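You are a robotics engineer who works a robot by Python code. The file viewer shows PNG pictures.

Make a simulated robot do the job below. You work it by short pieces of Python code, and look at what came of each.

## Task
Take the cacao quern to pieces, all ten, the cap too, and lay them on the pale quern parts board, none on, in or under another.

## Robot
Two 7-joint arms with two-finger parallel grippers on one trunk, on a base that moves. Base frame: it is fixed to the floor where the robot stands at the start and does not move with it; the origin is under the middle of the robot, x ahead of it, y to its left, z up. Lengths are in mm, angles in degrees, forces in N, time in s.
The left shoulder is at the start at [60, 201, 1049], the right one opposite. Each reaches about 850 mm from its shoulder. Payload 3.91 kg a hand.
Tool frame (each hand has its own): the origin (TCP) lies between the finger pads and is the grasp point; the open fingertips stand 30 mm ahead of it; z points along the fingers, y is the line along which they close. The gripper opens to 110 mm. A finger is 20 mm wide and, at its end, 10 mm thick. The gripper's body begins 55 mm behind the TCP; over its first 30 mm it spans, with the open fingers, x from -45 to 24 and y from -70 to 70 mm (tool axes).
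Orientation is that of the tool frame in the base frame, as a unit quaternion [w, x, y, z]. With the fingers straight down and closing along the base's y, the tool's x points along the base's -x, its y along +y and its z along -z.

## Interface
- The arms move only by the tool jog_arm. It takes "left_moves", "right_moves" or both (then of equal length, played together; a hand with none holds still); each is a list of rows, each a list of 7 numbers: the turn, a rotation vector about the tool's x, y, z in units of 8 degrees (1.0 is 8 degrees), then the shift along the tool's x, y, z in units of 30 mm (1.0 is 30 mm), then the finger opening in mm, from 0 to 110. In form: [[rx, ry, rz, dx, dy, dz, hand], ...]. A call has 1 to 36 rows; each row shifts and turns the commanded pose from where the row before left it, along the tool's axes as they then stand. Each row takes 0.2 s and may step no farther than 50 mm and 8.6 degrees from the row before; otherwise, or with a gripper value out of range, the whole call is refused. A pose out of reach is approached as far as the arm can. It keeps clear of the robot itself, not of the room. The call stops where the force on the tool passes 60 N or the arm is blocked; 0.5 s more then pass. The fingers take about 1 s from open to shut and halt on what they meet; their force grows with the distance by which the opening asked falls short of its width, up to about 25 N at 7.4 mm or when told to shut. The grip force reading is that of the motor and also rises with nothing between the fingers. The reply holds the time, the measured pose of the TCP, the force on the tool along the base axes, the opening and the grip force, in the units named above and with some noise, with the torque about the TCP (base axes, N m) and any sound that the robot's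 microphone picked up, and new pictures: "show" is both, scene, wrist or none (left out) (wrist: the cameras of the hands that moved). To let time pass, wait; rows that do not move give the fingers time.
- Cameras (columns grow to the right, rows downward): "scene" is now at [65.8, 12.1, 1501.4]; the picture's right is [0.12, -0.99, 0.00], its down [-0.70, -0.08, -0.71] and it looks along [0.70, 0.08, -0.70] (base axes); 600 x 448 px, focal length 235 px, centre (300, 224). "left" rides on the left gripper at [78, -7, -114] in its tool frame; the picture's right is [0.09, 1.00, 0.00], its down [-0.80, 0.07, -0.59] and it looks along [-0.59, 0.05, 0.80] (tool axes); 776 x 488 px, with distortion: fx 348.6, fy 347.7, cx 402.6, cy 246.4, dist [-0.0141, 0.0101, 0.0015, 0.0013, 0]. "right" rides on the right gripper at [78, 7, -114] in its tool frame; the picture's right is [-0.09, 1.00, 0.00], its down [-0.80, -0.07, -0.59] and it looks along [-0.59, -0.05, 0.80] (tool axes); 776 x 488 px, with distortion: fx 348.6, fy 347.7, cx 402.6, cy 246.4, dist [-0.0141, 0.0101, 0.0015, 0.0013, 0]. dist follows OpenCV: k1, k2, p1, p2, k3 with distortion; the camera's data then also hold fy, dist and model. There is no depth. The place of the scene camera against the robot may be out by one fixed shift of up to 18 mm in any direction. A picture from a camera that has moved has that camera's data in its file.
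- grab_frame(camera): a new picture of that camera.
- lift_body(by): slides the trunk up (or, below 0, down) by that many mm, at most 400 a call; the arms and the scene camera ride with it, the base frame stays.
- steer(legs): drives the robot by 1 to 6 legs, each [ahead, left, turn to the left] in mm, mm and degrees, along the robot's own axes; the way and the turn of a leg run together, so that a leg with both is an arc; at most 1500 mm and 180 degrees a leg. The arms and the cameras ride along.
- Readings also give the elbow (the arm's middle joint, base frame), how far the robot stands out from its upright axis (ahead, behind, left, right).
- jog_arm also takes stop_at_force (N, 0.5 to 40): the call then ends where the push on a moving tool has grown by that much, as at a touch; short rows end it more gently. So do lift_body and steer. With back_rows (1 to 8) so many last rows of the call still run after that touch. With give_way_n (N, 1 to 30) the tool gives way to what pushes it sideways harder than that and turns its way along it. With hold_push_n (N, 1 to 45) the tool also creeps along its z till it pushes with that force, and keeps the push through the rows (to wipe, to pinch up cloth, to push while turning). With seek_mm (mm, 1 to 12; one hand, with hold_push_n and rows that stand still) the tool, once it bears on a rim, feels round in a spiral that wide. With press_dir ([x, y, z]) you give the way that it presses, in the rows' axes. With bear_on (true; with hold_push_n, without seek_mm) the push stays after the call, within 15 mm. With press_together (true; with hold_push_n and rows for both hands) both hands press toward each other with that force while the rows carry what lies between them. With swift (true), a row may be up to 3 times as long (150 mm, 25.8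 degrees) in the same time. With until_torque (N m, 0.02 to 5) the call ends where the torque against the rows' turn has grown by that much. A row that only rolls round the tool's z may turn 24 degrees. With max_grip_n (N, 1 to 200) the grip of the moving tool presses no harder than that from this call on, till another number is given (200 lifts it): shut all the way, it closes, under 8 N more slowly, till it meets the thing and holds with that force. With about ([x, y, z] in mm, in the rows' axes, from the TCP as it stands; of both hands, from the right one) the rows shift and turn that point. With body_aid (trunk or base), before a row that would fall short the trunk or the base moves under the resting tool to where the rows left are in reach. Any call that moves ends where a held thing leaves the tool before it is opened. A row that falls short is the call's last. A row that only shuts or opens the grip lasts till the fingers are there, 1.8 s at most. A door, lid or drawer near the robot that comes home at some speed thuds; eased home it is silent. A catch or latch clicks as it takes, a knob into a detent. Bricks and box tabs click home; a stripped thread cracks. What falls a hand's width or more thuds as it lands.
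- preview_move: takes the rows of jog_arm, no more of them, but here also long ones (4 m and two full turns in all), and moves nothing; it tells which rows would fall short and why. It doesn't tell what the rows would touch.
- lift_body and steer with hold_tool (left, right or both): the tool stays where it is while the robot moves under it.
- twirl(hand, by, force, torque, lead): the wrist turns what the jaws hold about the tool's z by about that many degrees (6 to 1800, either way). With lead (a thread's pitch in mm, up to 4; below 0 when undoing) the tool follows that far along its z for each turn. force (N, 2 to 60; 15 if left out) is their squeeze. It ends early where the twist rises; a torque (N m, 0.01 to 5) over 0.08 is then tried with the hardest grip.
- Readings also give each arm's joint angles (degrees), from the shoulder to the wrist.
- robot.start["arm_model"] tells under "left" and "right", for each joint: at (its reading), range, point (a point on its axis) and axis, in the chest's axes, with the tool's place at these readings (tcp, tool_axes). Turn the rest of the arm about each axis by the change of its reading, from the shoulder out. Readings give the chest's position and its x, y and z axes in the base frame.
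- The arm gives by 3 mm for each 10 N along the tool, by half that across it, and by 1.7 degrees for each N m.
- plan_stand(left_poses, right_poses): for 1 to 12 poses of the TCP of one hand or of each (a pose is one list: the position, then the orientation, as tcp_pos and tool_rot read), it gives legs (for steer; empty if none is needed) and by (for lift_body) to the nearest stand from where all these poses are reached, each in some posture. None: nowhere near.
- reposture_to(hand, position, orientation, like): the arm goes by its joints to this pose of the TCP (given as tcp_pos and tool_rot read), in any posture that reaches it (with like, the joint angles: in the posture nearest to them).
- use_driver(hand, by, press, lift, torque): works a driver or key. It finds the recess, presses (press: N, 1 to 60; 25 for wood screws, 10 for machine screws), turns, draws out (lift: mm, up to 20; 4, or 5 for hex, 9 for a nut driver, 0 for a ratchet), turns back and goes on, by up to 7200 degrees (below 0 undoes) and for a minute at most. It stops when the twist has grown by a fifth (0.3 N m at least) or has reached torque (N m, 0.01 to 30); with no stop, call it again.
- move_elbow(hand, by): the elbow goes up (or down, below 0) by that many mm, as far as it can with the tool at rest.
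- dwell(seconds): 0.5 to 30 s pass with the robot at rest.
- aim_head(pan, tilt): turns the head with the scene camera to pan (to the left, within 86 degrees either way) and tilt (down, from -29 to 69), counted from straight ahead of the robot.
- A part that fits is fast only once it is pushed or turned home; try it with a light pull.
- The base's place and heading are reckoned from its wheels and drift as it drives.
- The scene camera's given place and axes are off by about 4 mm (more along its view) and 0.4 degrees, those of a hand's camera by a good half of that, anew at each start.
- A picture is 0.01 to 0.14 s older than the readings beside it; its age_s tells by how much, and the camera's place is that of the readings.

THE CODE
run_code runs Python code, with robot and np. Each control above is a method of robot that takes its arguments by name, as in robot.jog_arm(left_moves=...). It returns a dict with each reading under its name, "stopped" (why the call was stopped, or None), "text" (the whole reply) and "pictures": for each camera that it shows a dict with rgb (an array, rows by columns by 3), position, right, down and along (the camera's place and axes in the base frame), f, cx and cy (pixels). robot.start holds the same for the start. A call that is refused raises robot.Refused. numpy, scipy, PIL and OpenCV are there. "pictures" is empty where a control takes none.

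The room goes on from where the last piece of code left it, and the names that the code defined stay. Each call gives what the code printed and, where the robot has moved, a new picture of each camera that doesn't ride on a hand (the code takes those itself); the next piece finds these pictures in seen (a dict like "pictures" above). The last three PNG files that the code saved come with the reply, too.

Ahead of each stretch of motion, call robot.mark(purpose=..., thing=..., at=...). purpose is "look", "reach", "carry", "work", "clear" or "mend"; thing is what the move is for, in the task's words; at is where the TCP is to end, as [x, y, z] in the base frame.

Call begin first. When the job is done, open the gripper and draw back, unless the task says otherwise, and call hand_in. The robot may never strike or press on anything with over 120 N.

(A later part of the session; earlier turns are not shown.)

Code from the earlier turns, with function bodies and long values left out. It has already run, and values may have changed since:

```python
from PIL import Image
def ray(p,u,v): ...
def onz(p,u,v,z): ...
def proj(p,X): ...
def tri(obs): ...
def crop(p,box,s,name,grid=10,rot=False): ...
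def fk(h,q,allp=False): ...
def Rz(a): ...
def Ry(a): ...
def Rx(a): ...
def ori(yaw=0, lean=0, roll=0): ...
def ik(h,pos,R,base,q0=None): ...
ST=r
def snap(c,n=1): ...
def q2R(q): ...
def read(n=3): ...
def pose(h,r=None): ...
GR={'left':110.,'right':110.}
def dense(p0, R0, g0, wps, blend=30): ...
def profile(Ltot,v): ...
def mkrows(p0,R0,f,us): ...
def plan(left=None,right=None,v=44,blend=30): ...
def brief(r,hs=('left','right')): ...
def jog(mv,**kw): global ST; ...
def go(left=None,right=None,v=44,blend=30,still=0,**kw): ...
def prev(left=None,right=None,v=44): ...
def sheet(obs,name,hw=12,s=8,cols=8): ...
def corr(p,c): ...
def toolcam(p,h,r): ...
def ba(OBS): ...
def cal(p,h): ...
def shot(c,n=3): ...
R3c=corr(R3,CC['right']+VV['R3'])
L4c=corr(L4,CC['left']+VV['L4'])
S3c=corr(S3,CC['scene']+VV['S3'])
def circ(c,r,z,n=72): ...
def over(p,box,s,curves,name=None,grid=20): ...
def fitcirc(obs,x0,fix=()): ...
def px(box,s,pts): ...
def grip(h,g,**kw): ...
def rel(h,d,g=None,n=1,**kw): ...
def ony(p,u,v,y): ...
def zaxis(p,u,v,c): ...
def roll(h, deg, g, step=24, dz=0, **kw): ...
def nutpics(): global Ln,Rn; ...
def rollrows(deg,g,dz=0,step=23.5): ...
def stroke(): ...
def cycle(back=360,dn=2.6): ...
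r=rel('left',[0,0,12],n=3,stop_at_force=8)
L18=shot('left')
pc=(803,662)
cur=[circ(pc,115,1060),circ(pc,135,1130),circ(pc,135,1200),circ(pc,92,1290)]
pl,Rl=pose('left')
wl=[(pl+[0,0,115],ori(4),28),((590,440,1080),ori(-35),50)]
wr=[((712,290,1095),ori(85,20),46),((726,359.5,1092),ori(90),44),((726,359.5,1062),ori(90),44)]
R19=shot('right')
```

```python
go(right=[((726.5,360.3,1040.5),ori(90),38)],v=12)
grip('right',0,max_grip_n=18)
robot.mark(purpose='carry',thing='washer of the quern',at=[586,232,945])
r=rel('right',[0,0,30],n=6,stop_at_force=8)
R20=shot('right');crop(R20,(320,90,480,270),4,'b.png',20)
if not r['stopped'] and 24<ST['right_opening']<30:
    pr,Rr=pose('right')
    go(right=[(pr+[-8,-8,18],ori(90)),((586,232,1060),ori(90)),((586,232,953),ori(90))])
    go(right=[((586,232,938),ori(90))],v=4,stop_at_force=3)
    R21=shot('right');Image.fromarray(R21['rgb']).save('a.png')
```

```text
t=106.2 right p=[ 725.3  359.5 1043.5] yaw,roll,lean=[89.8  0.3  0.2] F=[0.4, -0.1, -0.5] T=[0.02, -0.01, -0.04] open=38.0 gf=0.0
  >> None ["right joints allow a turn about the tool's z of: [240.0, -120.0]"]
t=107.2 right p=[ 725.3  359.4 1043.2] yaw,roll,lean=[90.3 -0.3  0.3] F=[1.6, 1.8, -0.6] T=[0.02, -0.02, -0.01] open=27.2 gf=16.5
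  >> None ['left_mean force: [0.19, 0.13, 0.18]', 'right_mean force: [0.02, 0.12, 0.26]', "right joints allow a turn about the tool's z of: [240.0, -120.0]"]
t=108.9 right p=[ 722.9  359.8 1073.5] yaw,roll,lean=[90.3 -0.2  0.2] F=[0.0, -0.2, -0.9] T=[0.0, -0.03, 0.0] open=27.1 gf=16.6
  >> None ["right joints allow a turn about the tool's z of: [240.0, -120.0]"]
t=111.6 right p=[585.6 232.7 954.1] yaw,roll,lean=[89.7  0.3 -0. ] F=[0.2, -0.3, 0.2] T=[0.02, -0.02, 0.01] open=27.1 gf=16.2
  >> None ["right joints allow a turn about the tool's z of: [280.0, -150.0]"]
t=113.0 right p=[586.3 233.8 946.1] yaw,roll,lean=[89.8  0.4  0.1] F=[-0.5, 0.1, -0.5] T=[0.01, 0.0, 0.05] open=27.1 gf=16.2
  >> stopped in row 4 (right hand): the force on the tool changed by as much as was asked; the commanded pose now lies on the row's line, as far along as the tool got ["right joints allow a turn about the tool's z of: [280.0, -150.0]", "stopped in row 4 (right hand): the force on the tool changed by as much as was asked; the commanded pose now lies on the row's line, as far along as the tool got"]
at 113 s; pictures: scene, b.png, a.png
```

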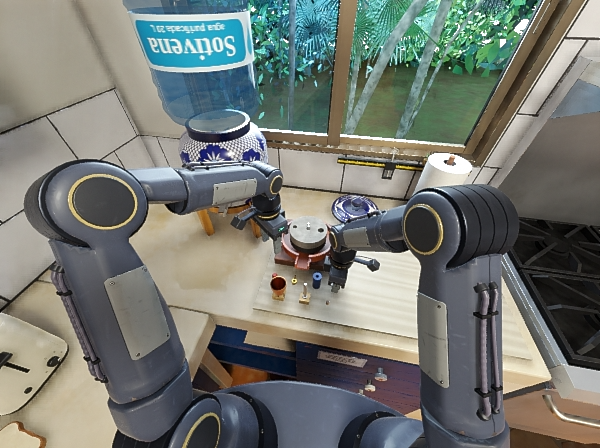

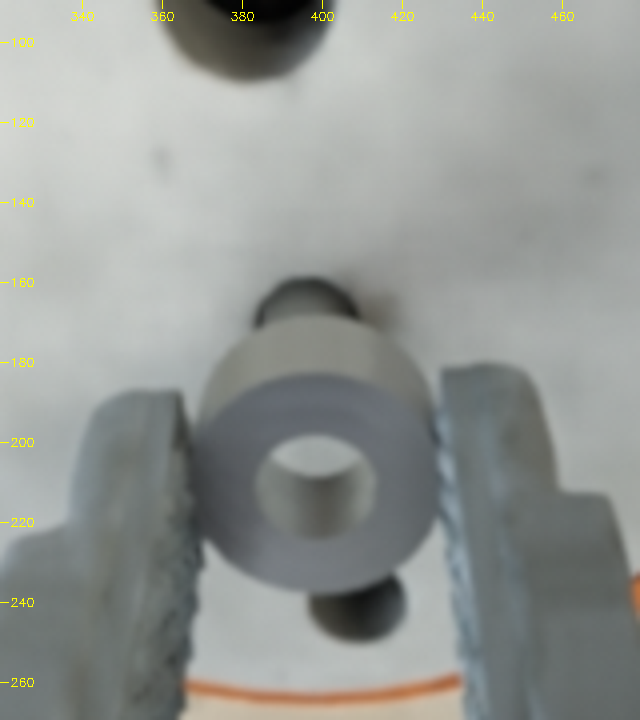

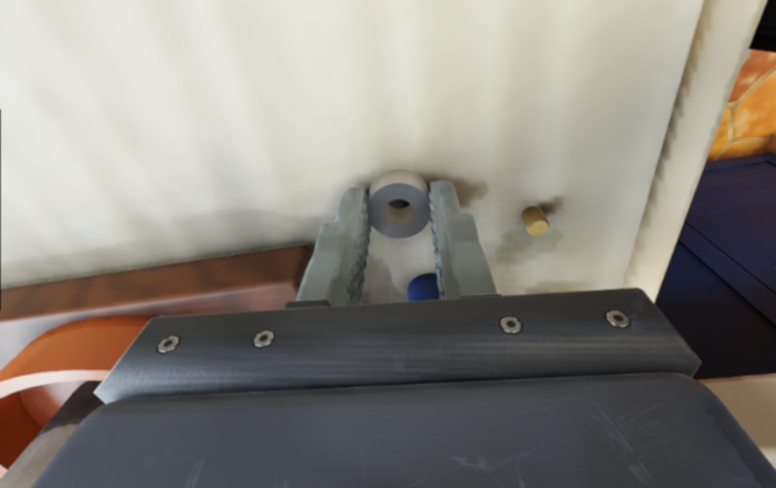

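```python
robot.mark(purpose='clear',thing='washer of the quern',at=[586,232,1010])
grip('right',40)
PH=112;e=np.array([np.cos(np.radians(PH)),np.sin(np.radians(PH)),0]);C=np.array([725.6,360,0.])
Z=np.array([0,0,1.])
RL=ori(PH-180,3);RR=ori(PH,3)
pr,_=pose('right')
wr=[(pr+[0,0,75],ori(92),44),(C-80*e+1068*Z,RR,50),(C-78*e+1013.5*Z,RR,50)]
wl=[(C+80*e+1068*Z,RL,50),(C+78*e+1013.5*Z,RL,50)]
prev(left=wl+[(C+70*e+1085*Z,RL),(np.array([755,145,1085])+70*e,RL),(np.array([755,145,945])+70*e,RL)],right=wr+[(C-70*e+1085*Z,RR),(np.array([755,145,1085])-70*e,RR),(np.array([755,145,945])-70*e,RR)])
robot.mark(purpose='reach',thing='upper stone of the quern',at=[float(x) for x in C-70*e+1013*Z])
go(left=wl,right=wr,v=38,blend=20)
R22=shot('right');L22=shot('left')
cur=[circ(C,64,1008),circ(C,64,978)]
a=over(R22,(240,100,560,310),4,cur);b=over(L22,(240,100,560,310),4,cur)
Image.fromarray(a).save('a.png');Image.fromarray(b).save('b.png')
for h in('left','right'):
    p,R=pose(h);print(h,(R.T@(C+993*Z-p)).round(1))
```

```text
t=113.9 right p=[587.  233.1 945.3] yaw,roll,lean=[90.  -0.1  0.1] F=[0.6, 0.0, -0.2] T=[-0.03, -0.01, -0.01] open=40.2 gf=0.1
  >> None ['left_mean force: [-0.02, 0.0, -0.01]', 'right_mean force: [0.05, 0.48, 0.02]', "right joints allow a turn about the tool's z of: [280.0, -150.0]"]
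every row is in reach
t=116.7 left p=[ 697.6  431.6 1015.4] yaw,roll,lean=[-67.9  -0.1   2.7] F=[0.0, 0.2, 0.3] T=[0.03, -0.02, 0.03] open=48.9 gf=0.1
t=116.7 right p=[ 753.5  287.5 1011.9] yaw,roll,lean=[1.117e+02 1.000e-01 3.000e+00] F=[-0.2, -0.5, -0.7] T=[-0.02, -0.01, 0.01] open=51.0 gf=0.0
  >> None ["left joints allow a turn about the tool's z of: [130.0, -270.0]", "right joints allow a turn about the tool's z of: [270.0, -100.0]"]
left [-75.7  -1.   26. ]
right [-76.6  -0.9  22.9]
at 117 s; pictures: scene, a.png, b.png
```

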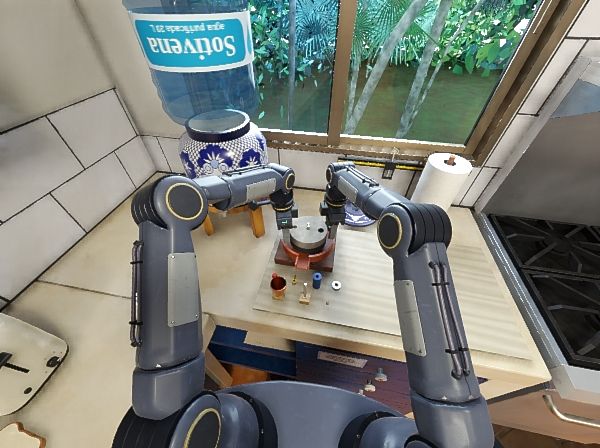

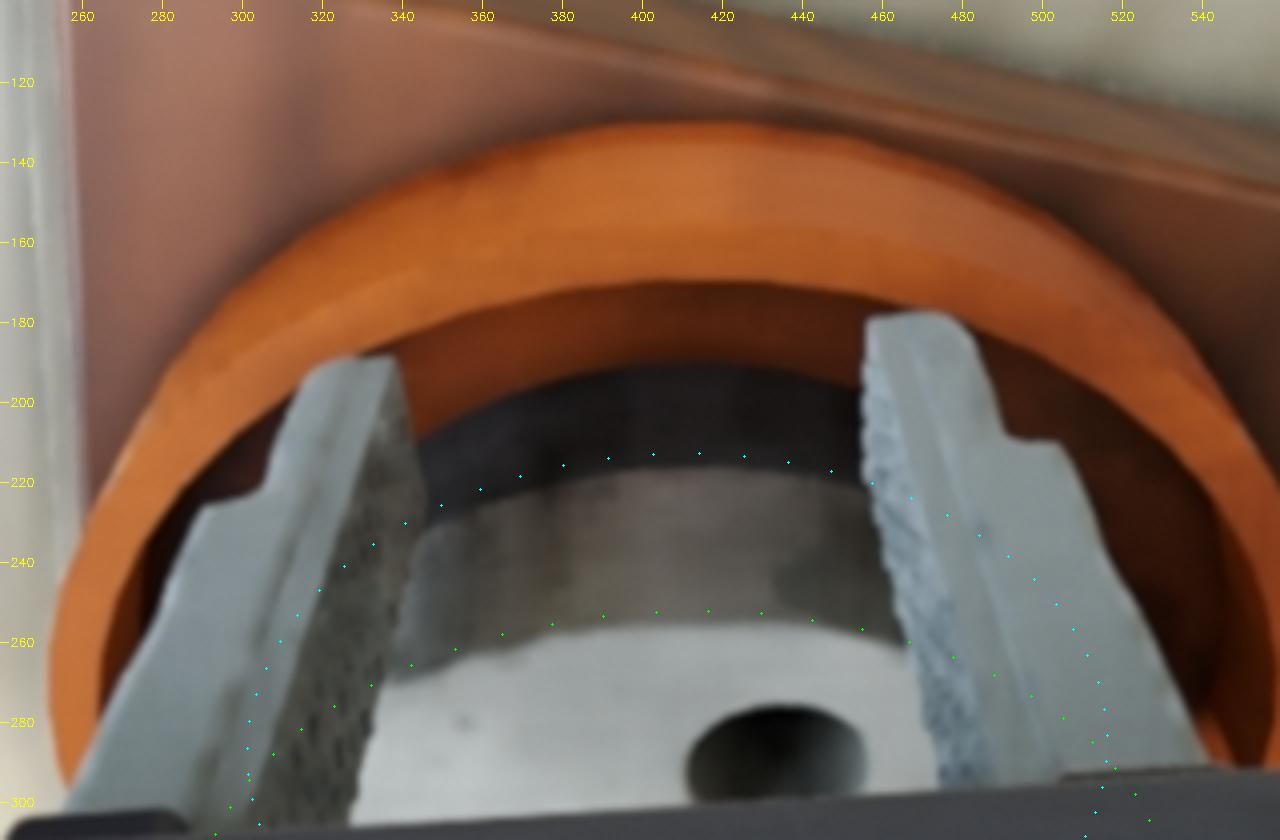

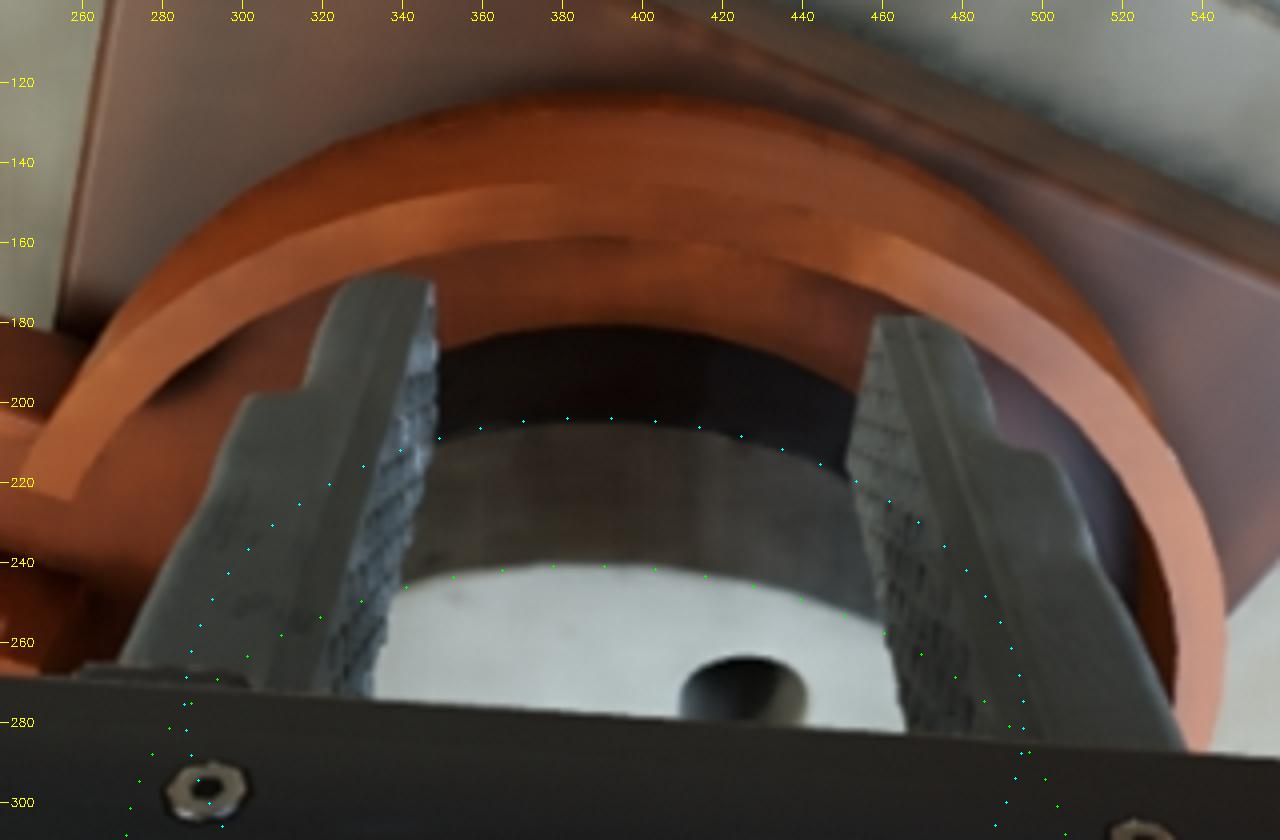

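```python
def mid_about(dz=-20):
    pl,_=pose('left');pr,Rr=pose('right');return [float(x) for x in Rr.T@((pl+pr)/2+dz*Z-pr)]
def both(ds,gl=None,gr=None,dl=None,dr=None):
    mv={}
    for h,x in(('left',dl),('right',dr)):
        R={'left':RL,'right':RR}[h];x=np.zeros(3) if x is None else np.array(x,float)
        mv[h+'_moves']=[[0,0,0]+[float(k) for k in R.T@(np.array(d,float)+x/len(ds))/30]+[GR[h]] for d in ds]
    return mv
r=jog(both([[0,0,0]]*2,dl=-5*e-1*Z,dr=6*e+0.5*Z),max_grip_n=200)
r=jog(both([[0,0,0]]*4),hold_push_n=30,press_together=True,about=mid_about())
print(r['text'])
```

```text
t=117.5 left p=[ 697.1  427.5 1014.5] yaw,roll,lean=[-67.9  -0.1   2.7] F=[0.6, -0.2, 0.0] T=[0.02, 0.03, 0.0] open=48.9 gf=0.1
t=117.5 right p=[ 750.6  292.3 1013.2] yaw,roll,lean=[111.7   0.2   3. ] F=[-0.5, 0.8, -0.8] T=[-0.02, -0.02, 0.0] open=51.0 gf=0.1
  >> None ["left joints allow a turn about the tool's z of: [130.0, -260.0]", "right joints allow a turn about the tool's z of: [270.0, -100.0]"]
t=118.5 left p=[ 699.3  425.7 1015.3] yaw,roll,lean=[-68.4  -0.1   0.6] F=[-14.8, 26.1, 6.6] T=[0.46, 0.45, -0.76] open=49.8 gf=2.1
t=118.5 right p=[ 749.7  294.3 1014.4] yaw,roll,lean=[111.5   0.2   0.7] F=[12.5, -26.3, 0.2] T=[-0.79, -0.45, 0.22] open=51.2 gf=0.2
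  >> None ['left_mean force: [-8.26, 15.06, 2.74]', 'right_mean force: [7.06, -16.15, 0.57]', "left joints allow a turn about the tool's z of: [130.0, -150.0]", "right joints allow a turn about the tool's z of: [150.0, -100.0]"]
t: 118.5
left_tcp_pos: [699.3, 425.7, 1015.3]
left_tool_rot: [0.004, 0.562, 0.827, -0.004]
left_ft_force: [-14.8, 26.1, 6.6]
left_mean force: [-8.26, 15.06, 2.74]
left_torque: [0.46, 0.45, -0.76]
left_opening: 49.8
left_finger_force: 2.1
left_joint angles: [-4.4, 53.9, 14.6, 64.5, -32.7, 70.6, -50.2]
left_elbow: [415.4, 517.5, 1323.6]
right_tcp_pos: [749.7, 294.3, 1014.4]
right_tool_rot: [-0.002, 0.827, -0.563, -0.006]
right_ft_force: [12.5, -26.3, 0.2]
right_mean force: [7.06, -16.15, 0.57]
right_torque: [-0.79, -0.45, 0.22]
right_opening: 51.2
right_finger_force: 0.2
right_joint angles: [-22.6, 66.5, -9.4, 44.6, -10.0, 75.8, -81.5]
right_elbow: [487.6, 139.9, 1298.8]
left joints allow a turn about the tool's z of: [130.0, -150.0]
right joints allow a turn about the tool's z of: [150.0, -100.0]
trunk travel left (down, up): [-573.0, 17.0]
robot x, y, heading: [123.2, 221.0, 8.7]
stands out: [690.0, 287.0, 326.0, 293.0]
chest position: [128.2, 223.6, 1129.0]
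chest axes: [[0.9886, 0.1504, -0.0023], [-0.1504, 0.9886, -0.0003], [0.0022, 0.0006, 1.0]]
head pan, tilt: [6.6, 44.8]
at 119 s; pictures: scene
```

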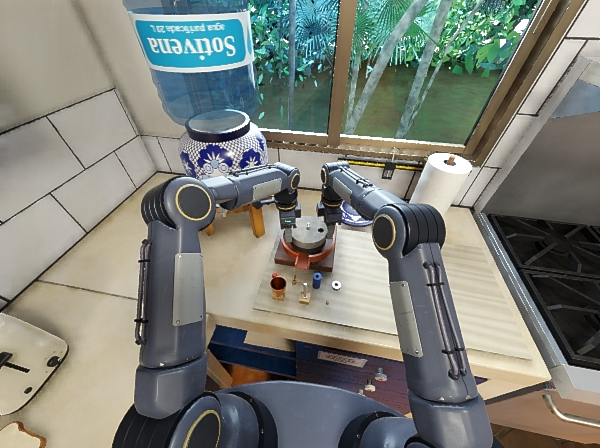

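```python
robot.mark(purpose='carry',thing='upper stone of the quern',at=[float(x) for x in np.array([755,145,948])-70*e])
r=jog(both([[0,0,2],[0,0,4],[0,0,5],[0,0,5],[0,0,3]]),hold_push_n=30,press_together=True,about=mid_about())
def twopics(box=(200,60,600,310),s=3):
    global Rn,Ln,Sn
    Rn=shot('right');Ln=shot('left');Sn=shot('scene')
    a=over(Rn,box,s,[]);b=over(Ln,box,s,[])
    Image.fromarray(np.vstack([a,b])).save('a.png')
twopics();crop(Sn,(265,185,355,275),10,'s.png')
```

```text
t=119.9 left p=[ 700.   424.2 1030.5] yaw,roll,lean=[-68.2  -0.2   0.5] F=[-12.1, 27.1, -3.5] T=[0.56, 0.38, -0.5] open=49.9 gf=2.6
t=119.9 right p=[ 750.5  295.  1029.1] yaw,roll,lean=[111.8   0.3   0.4] F=[11.8, -27.3, -6.8] T=[-0.73, -0.44, 0.31] open=51.2 gf=1.2
  >> None ["left joints allow a turn about the tool's z of: [130.0, -150.0]", "right joints allow a turn about the tool's z of: [150.0, -100.0]"]
at 120 s; pictures: scene, a.png, s.png
```

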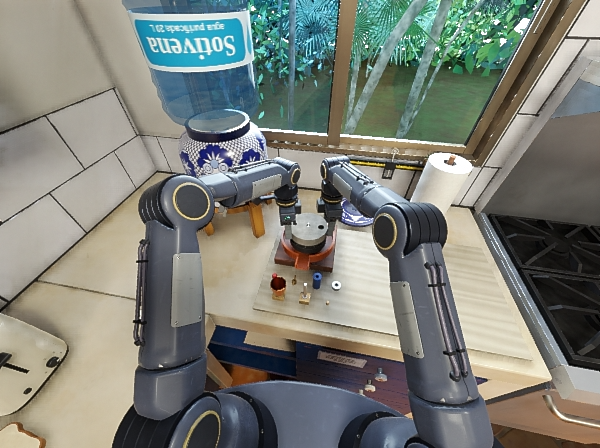

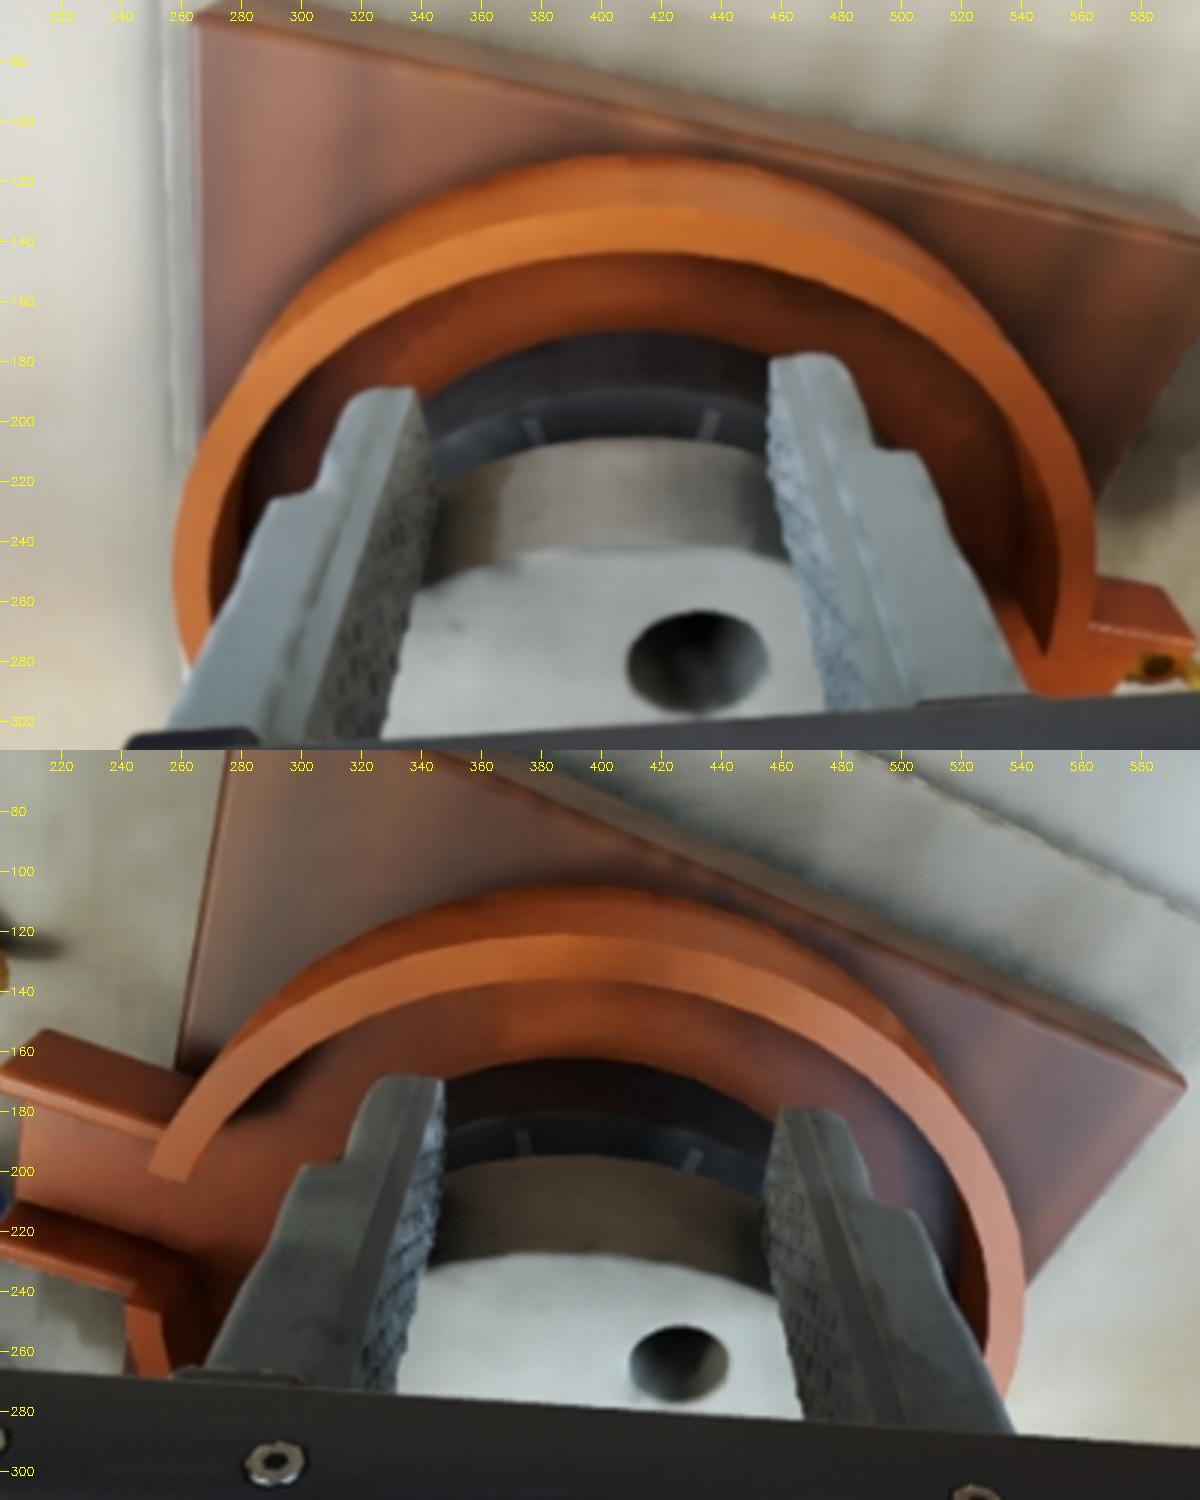

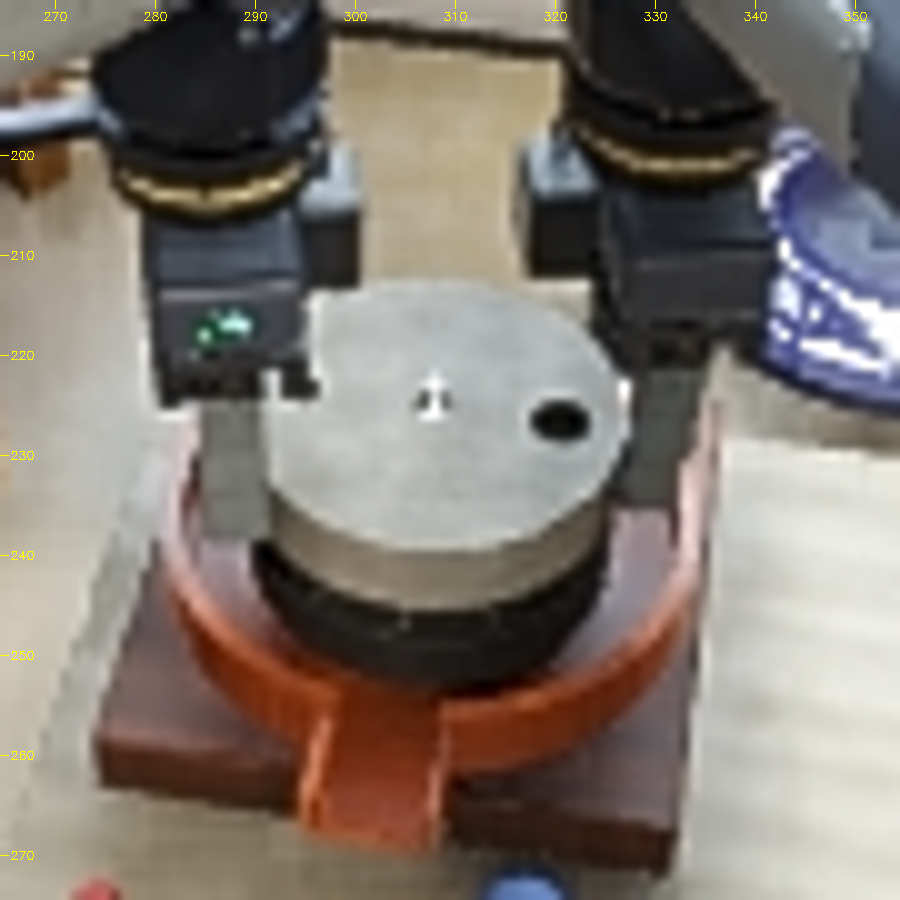

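```python
r=jog(both([[0,0,5],[0,0,9],[0,0,11],[0,0,12],[0,0,12],[0,0,8]]),hold_push_n=30,press_together=True,about=mid_about())
twopics((200,0,600,310),2);crop(Sn,(265,185,355,275),10,'s.png')
```

```text
t=121.5 left p=[ 700.9  425.6 1087.1] yaw,roll,lean=[-68.4  -0.2   0.4] F=[-12.7, 27.8, -3.6] T=[0.65, 0.28, -0.57] open=49.9 gf=2.2
t=121.5 right p=[ 753.1  295.7 1086.5] yaw,roll,lean=[111.6   0.3   0.4] F=[13.4, -27.7, -6.8] T=[-0.81, -0.37, 0.35] open=51.2 gf=0.7
  >> None ["left joints allow a turn about the tool's z of: [130.0, -150.0]", "right joints allow a turn about the tool's z of: [150.0, -100.0]"]
at 121 s; pictures: scene, a.png, s.png
```

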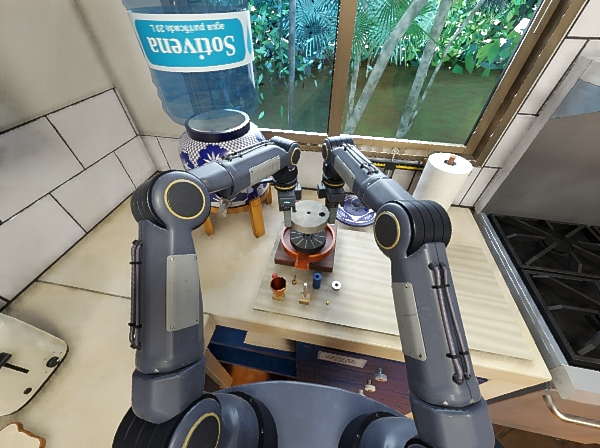

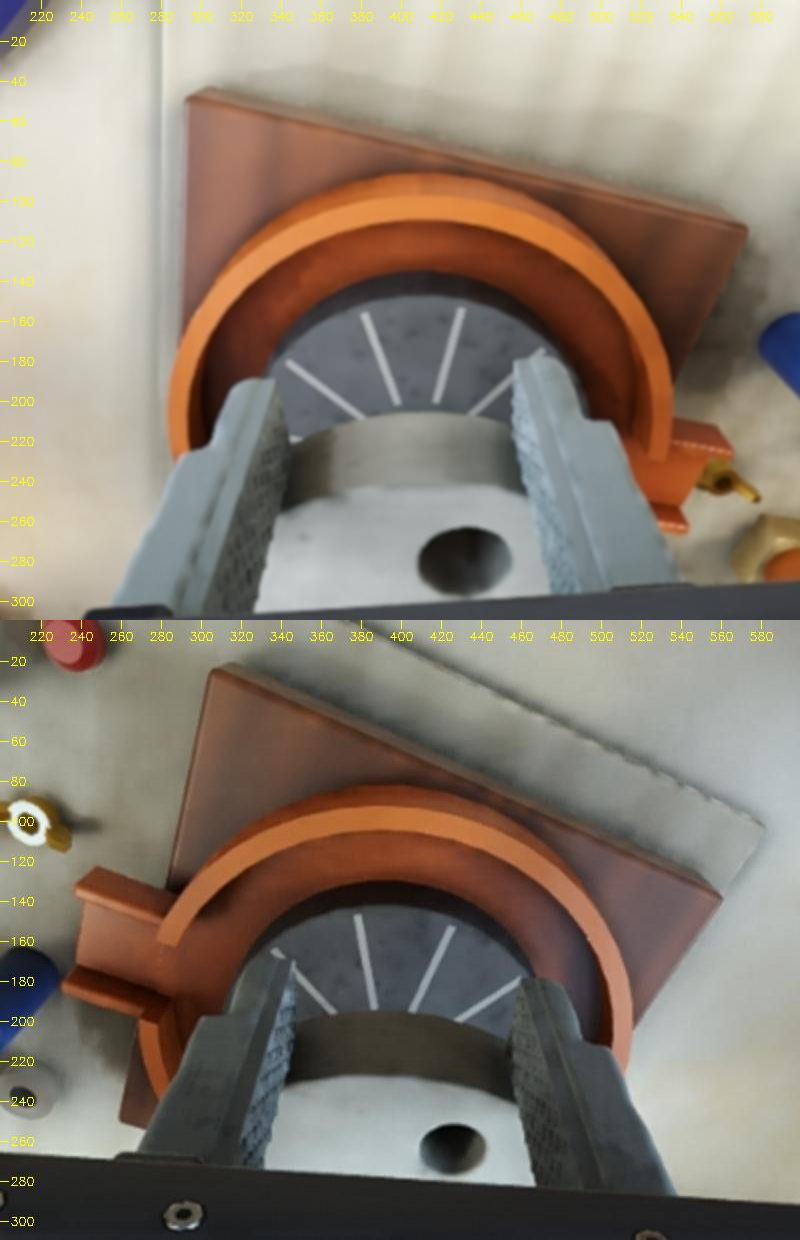

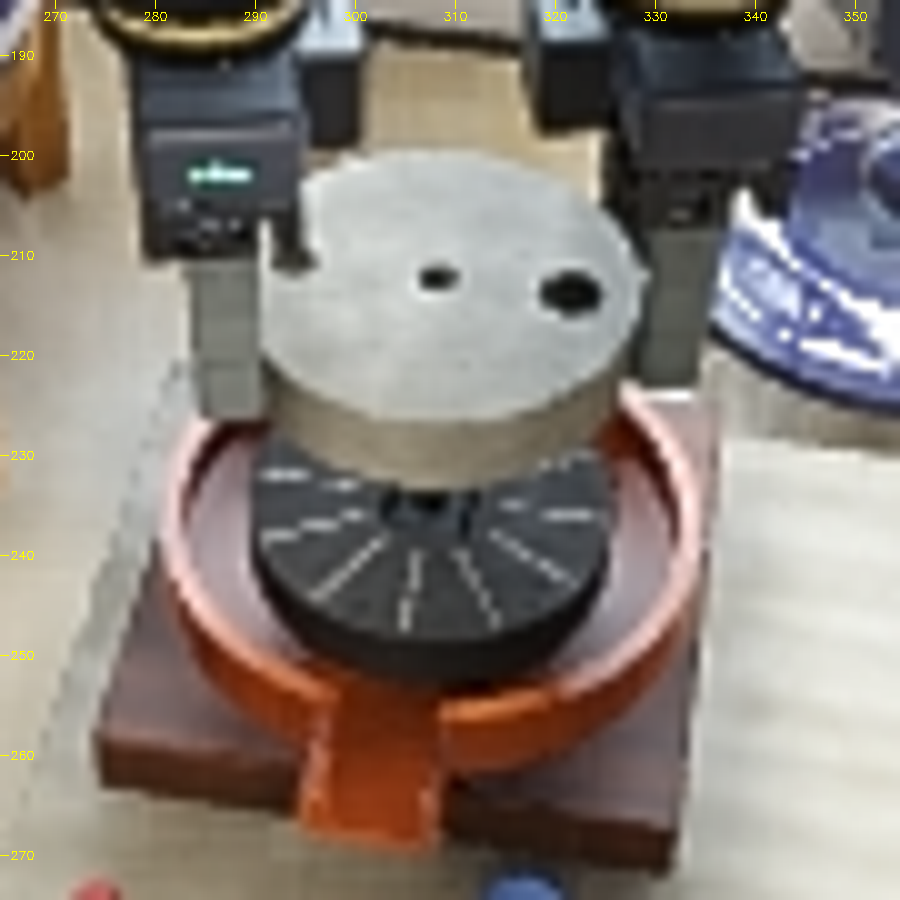

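```python
def dpath(pts,v=30,blend=40):
    f,Lt=dense(np.zeros(3),np.eye(3),0,[(p,None) for p in pts],blend)
    P=np.array([np.zeros(3)]+[f(u)[0] for u in profile(Lt,v)]);return np.diff(P,axis=0)
def cen():return (pose('left')[0]+pose('right')[0])/2
d=np.array([755,145,958])-cen()
ds=dpath([[d[0],d[1],-5],d])
print(robot.preview_move(**both(ds))['text'])
r=jog(both(ds),hold_push_n=30,press_together=True,about=mid_about())
twopics((200,0,600,310),2);crop(Sn,(265,195,405,295),9,'s.png')
```

```text
every row is in reach
t=124.7 left p=[734.2 192.8 972.1] yaw,roll,lean=[-68.    0.    2.1] F=[-4.5, 11.3, 21.9] T=[0.4, 0.54, -0.18] open=48.8 gf=0.1
t=124.7 right p=[770.5  95.5 971.8] yaw,roll,lean=[1.118e+02 1.000e-01 1.700e+00] F=[0.8, -11.7, 22.8] T=[-0.46, 0.0, 0.09] open=50.8 gf=0.1
  >> None ["left joints allow a turn about the tool's z of: [140.0, -140.0]", "right joints allow a turn about the tool's z of: [140.0, -80.0]", 'heard: thud']
at 125 s; pictures: scene, a.png, s.png
```

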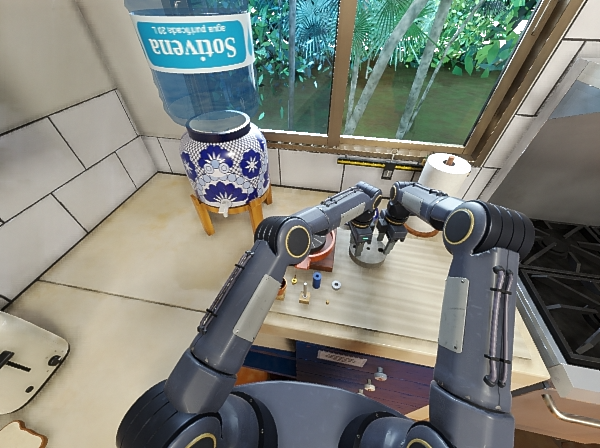

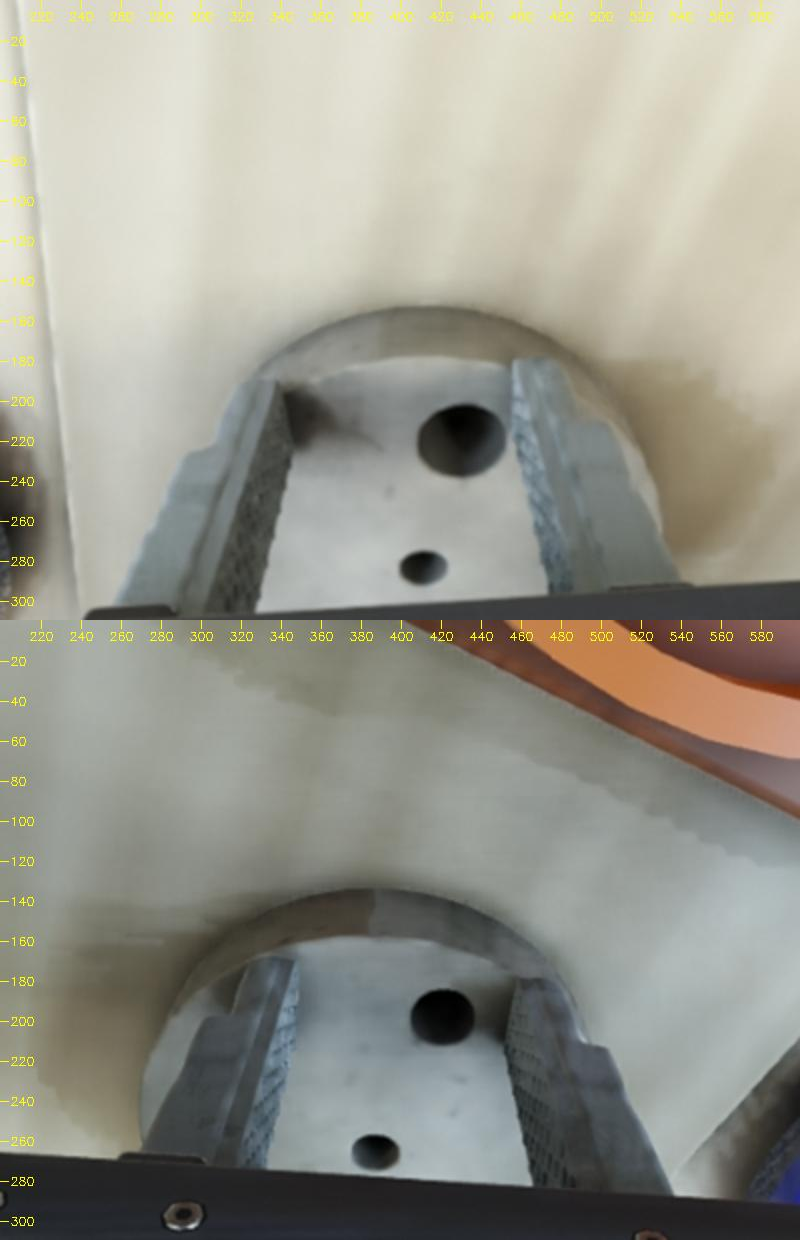

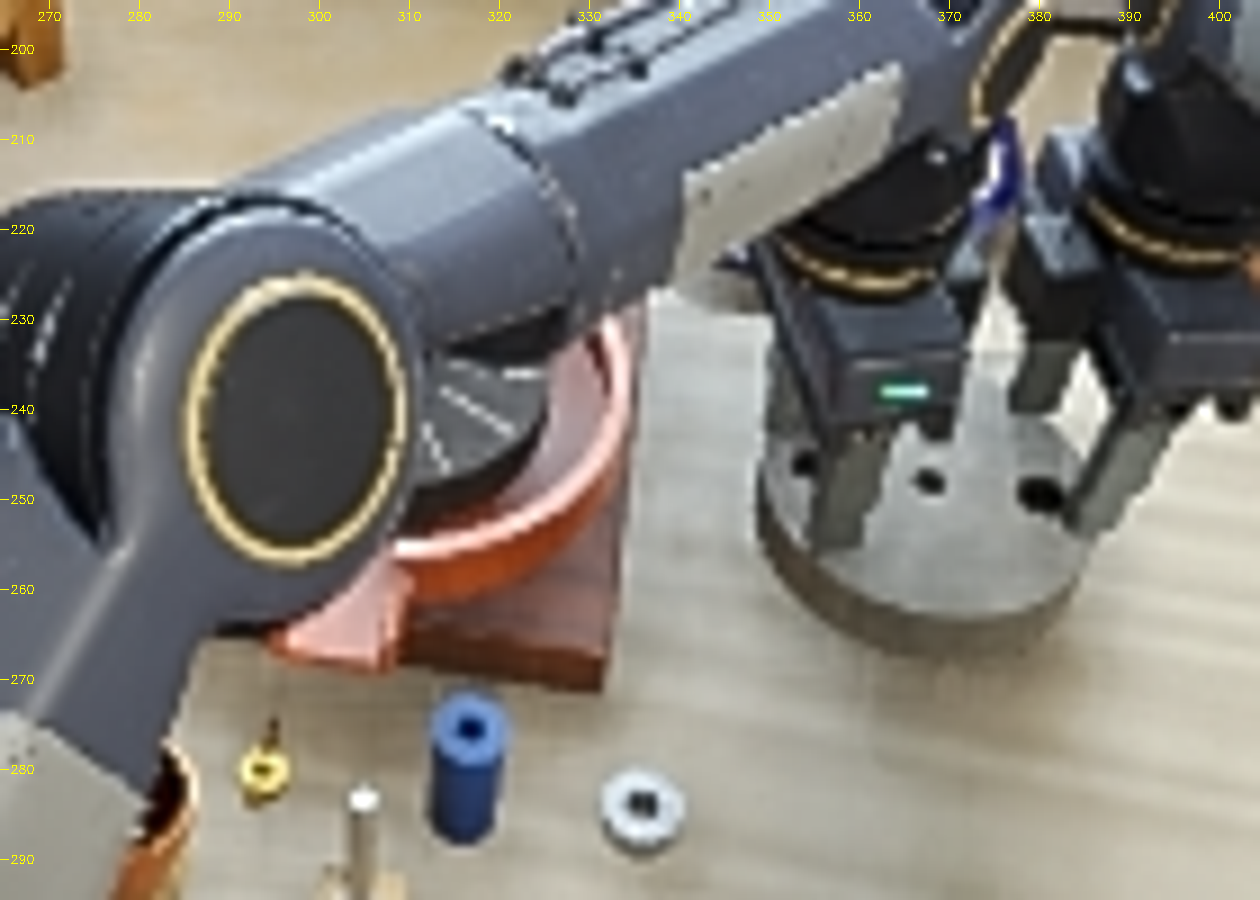

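```python
robot.mark(purpose='clear',thing='upper stone of the quern',at=[770,90,1030])
jog(both([[0,0,12],[0,0,25],[0,0,25]],dl=10*e,dr=-10*e))
pl,_=pose('left');pr,_=pose('right')
wl=[(pl+[-8,40,85],ori(-60),44),(C+100*e+1095*Z,ori(22),38)]
wr=[(pr+[0,10,65],ori(100),44),(C-105*e+1085*Z,ori(22),38)]
prev(left=wl,right=wr)
robot.mark(purpose='reach',thing='lower stone of the quern',at=[float(x) for x in C-97*e+988*Z])
go(left=wl,right=wr,v=42)
R23=shot('right');L23=shot('left');S23=shot('scene')
crop(R23,(380,20,700,300),4,'a.png',20);crop(L23,(120,20,440,300),4,'b.png',20);crop(S23,(255,195,405,315),9,'s.png')
```

```text
t=126.5 left p=[ 729.5  198.4 1025.1] yaw,roll,lean=[-68.    0.1   2.8] F=[-0.1, -0.1, -0.1] T=[0.02, -0.01, 0.0] open=48.8 gf=0.1
t=126.5 right p=[ 773.7   93.  1023. ] yaw,roll,lean=[111.7   0.2   3. ] F=[0.3, -0.2, -1.2] T=[0.01, 0.02, -0.01] open=51.2 gf=0.0
  >> None ["left joints allow a turn about the tool's z of: [140.0, -150.0]", "right joints allow a turn about the tool's z of: [160.0, -80.0]"]
every row is in reach
t=131.0 left p=[ 688.6  451.5 1095.3] yaw,roll,lean=[21.9 -0.2 -0.2] F=[1.3, 0.1, 0.1] T=[0.0, 0.03, 0.02] open=36.7 gf=0.0
t=131.0 right p=[ 761.3  262.6 1084. ] yaw,roll,lean=[22.3 -0.   0.1] F=[0.7, -0.1, 0.3] T=[-0.02, 0.02, -0.01] open=37.3 gf=0.1
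  >> None ["left joints allow a turn about the tool's z of: [220.0, -170.0]", "right joints allow a turn about the tool's z of: [180.0, -180.0]"]
at 131 s; pictures: scene, a.png, b.png, s.png
```

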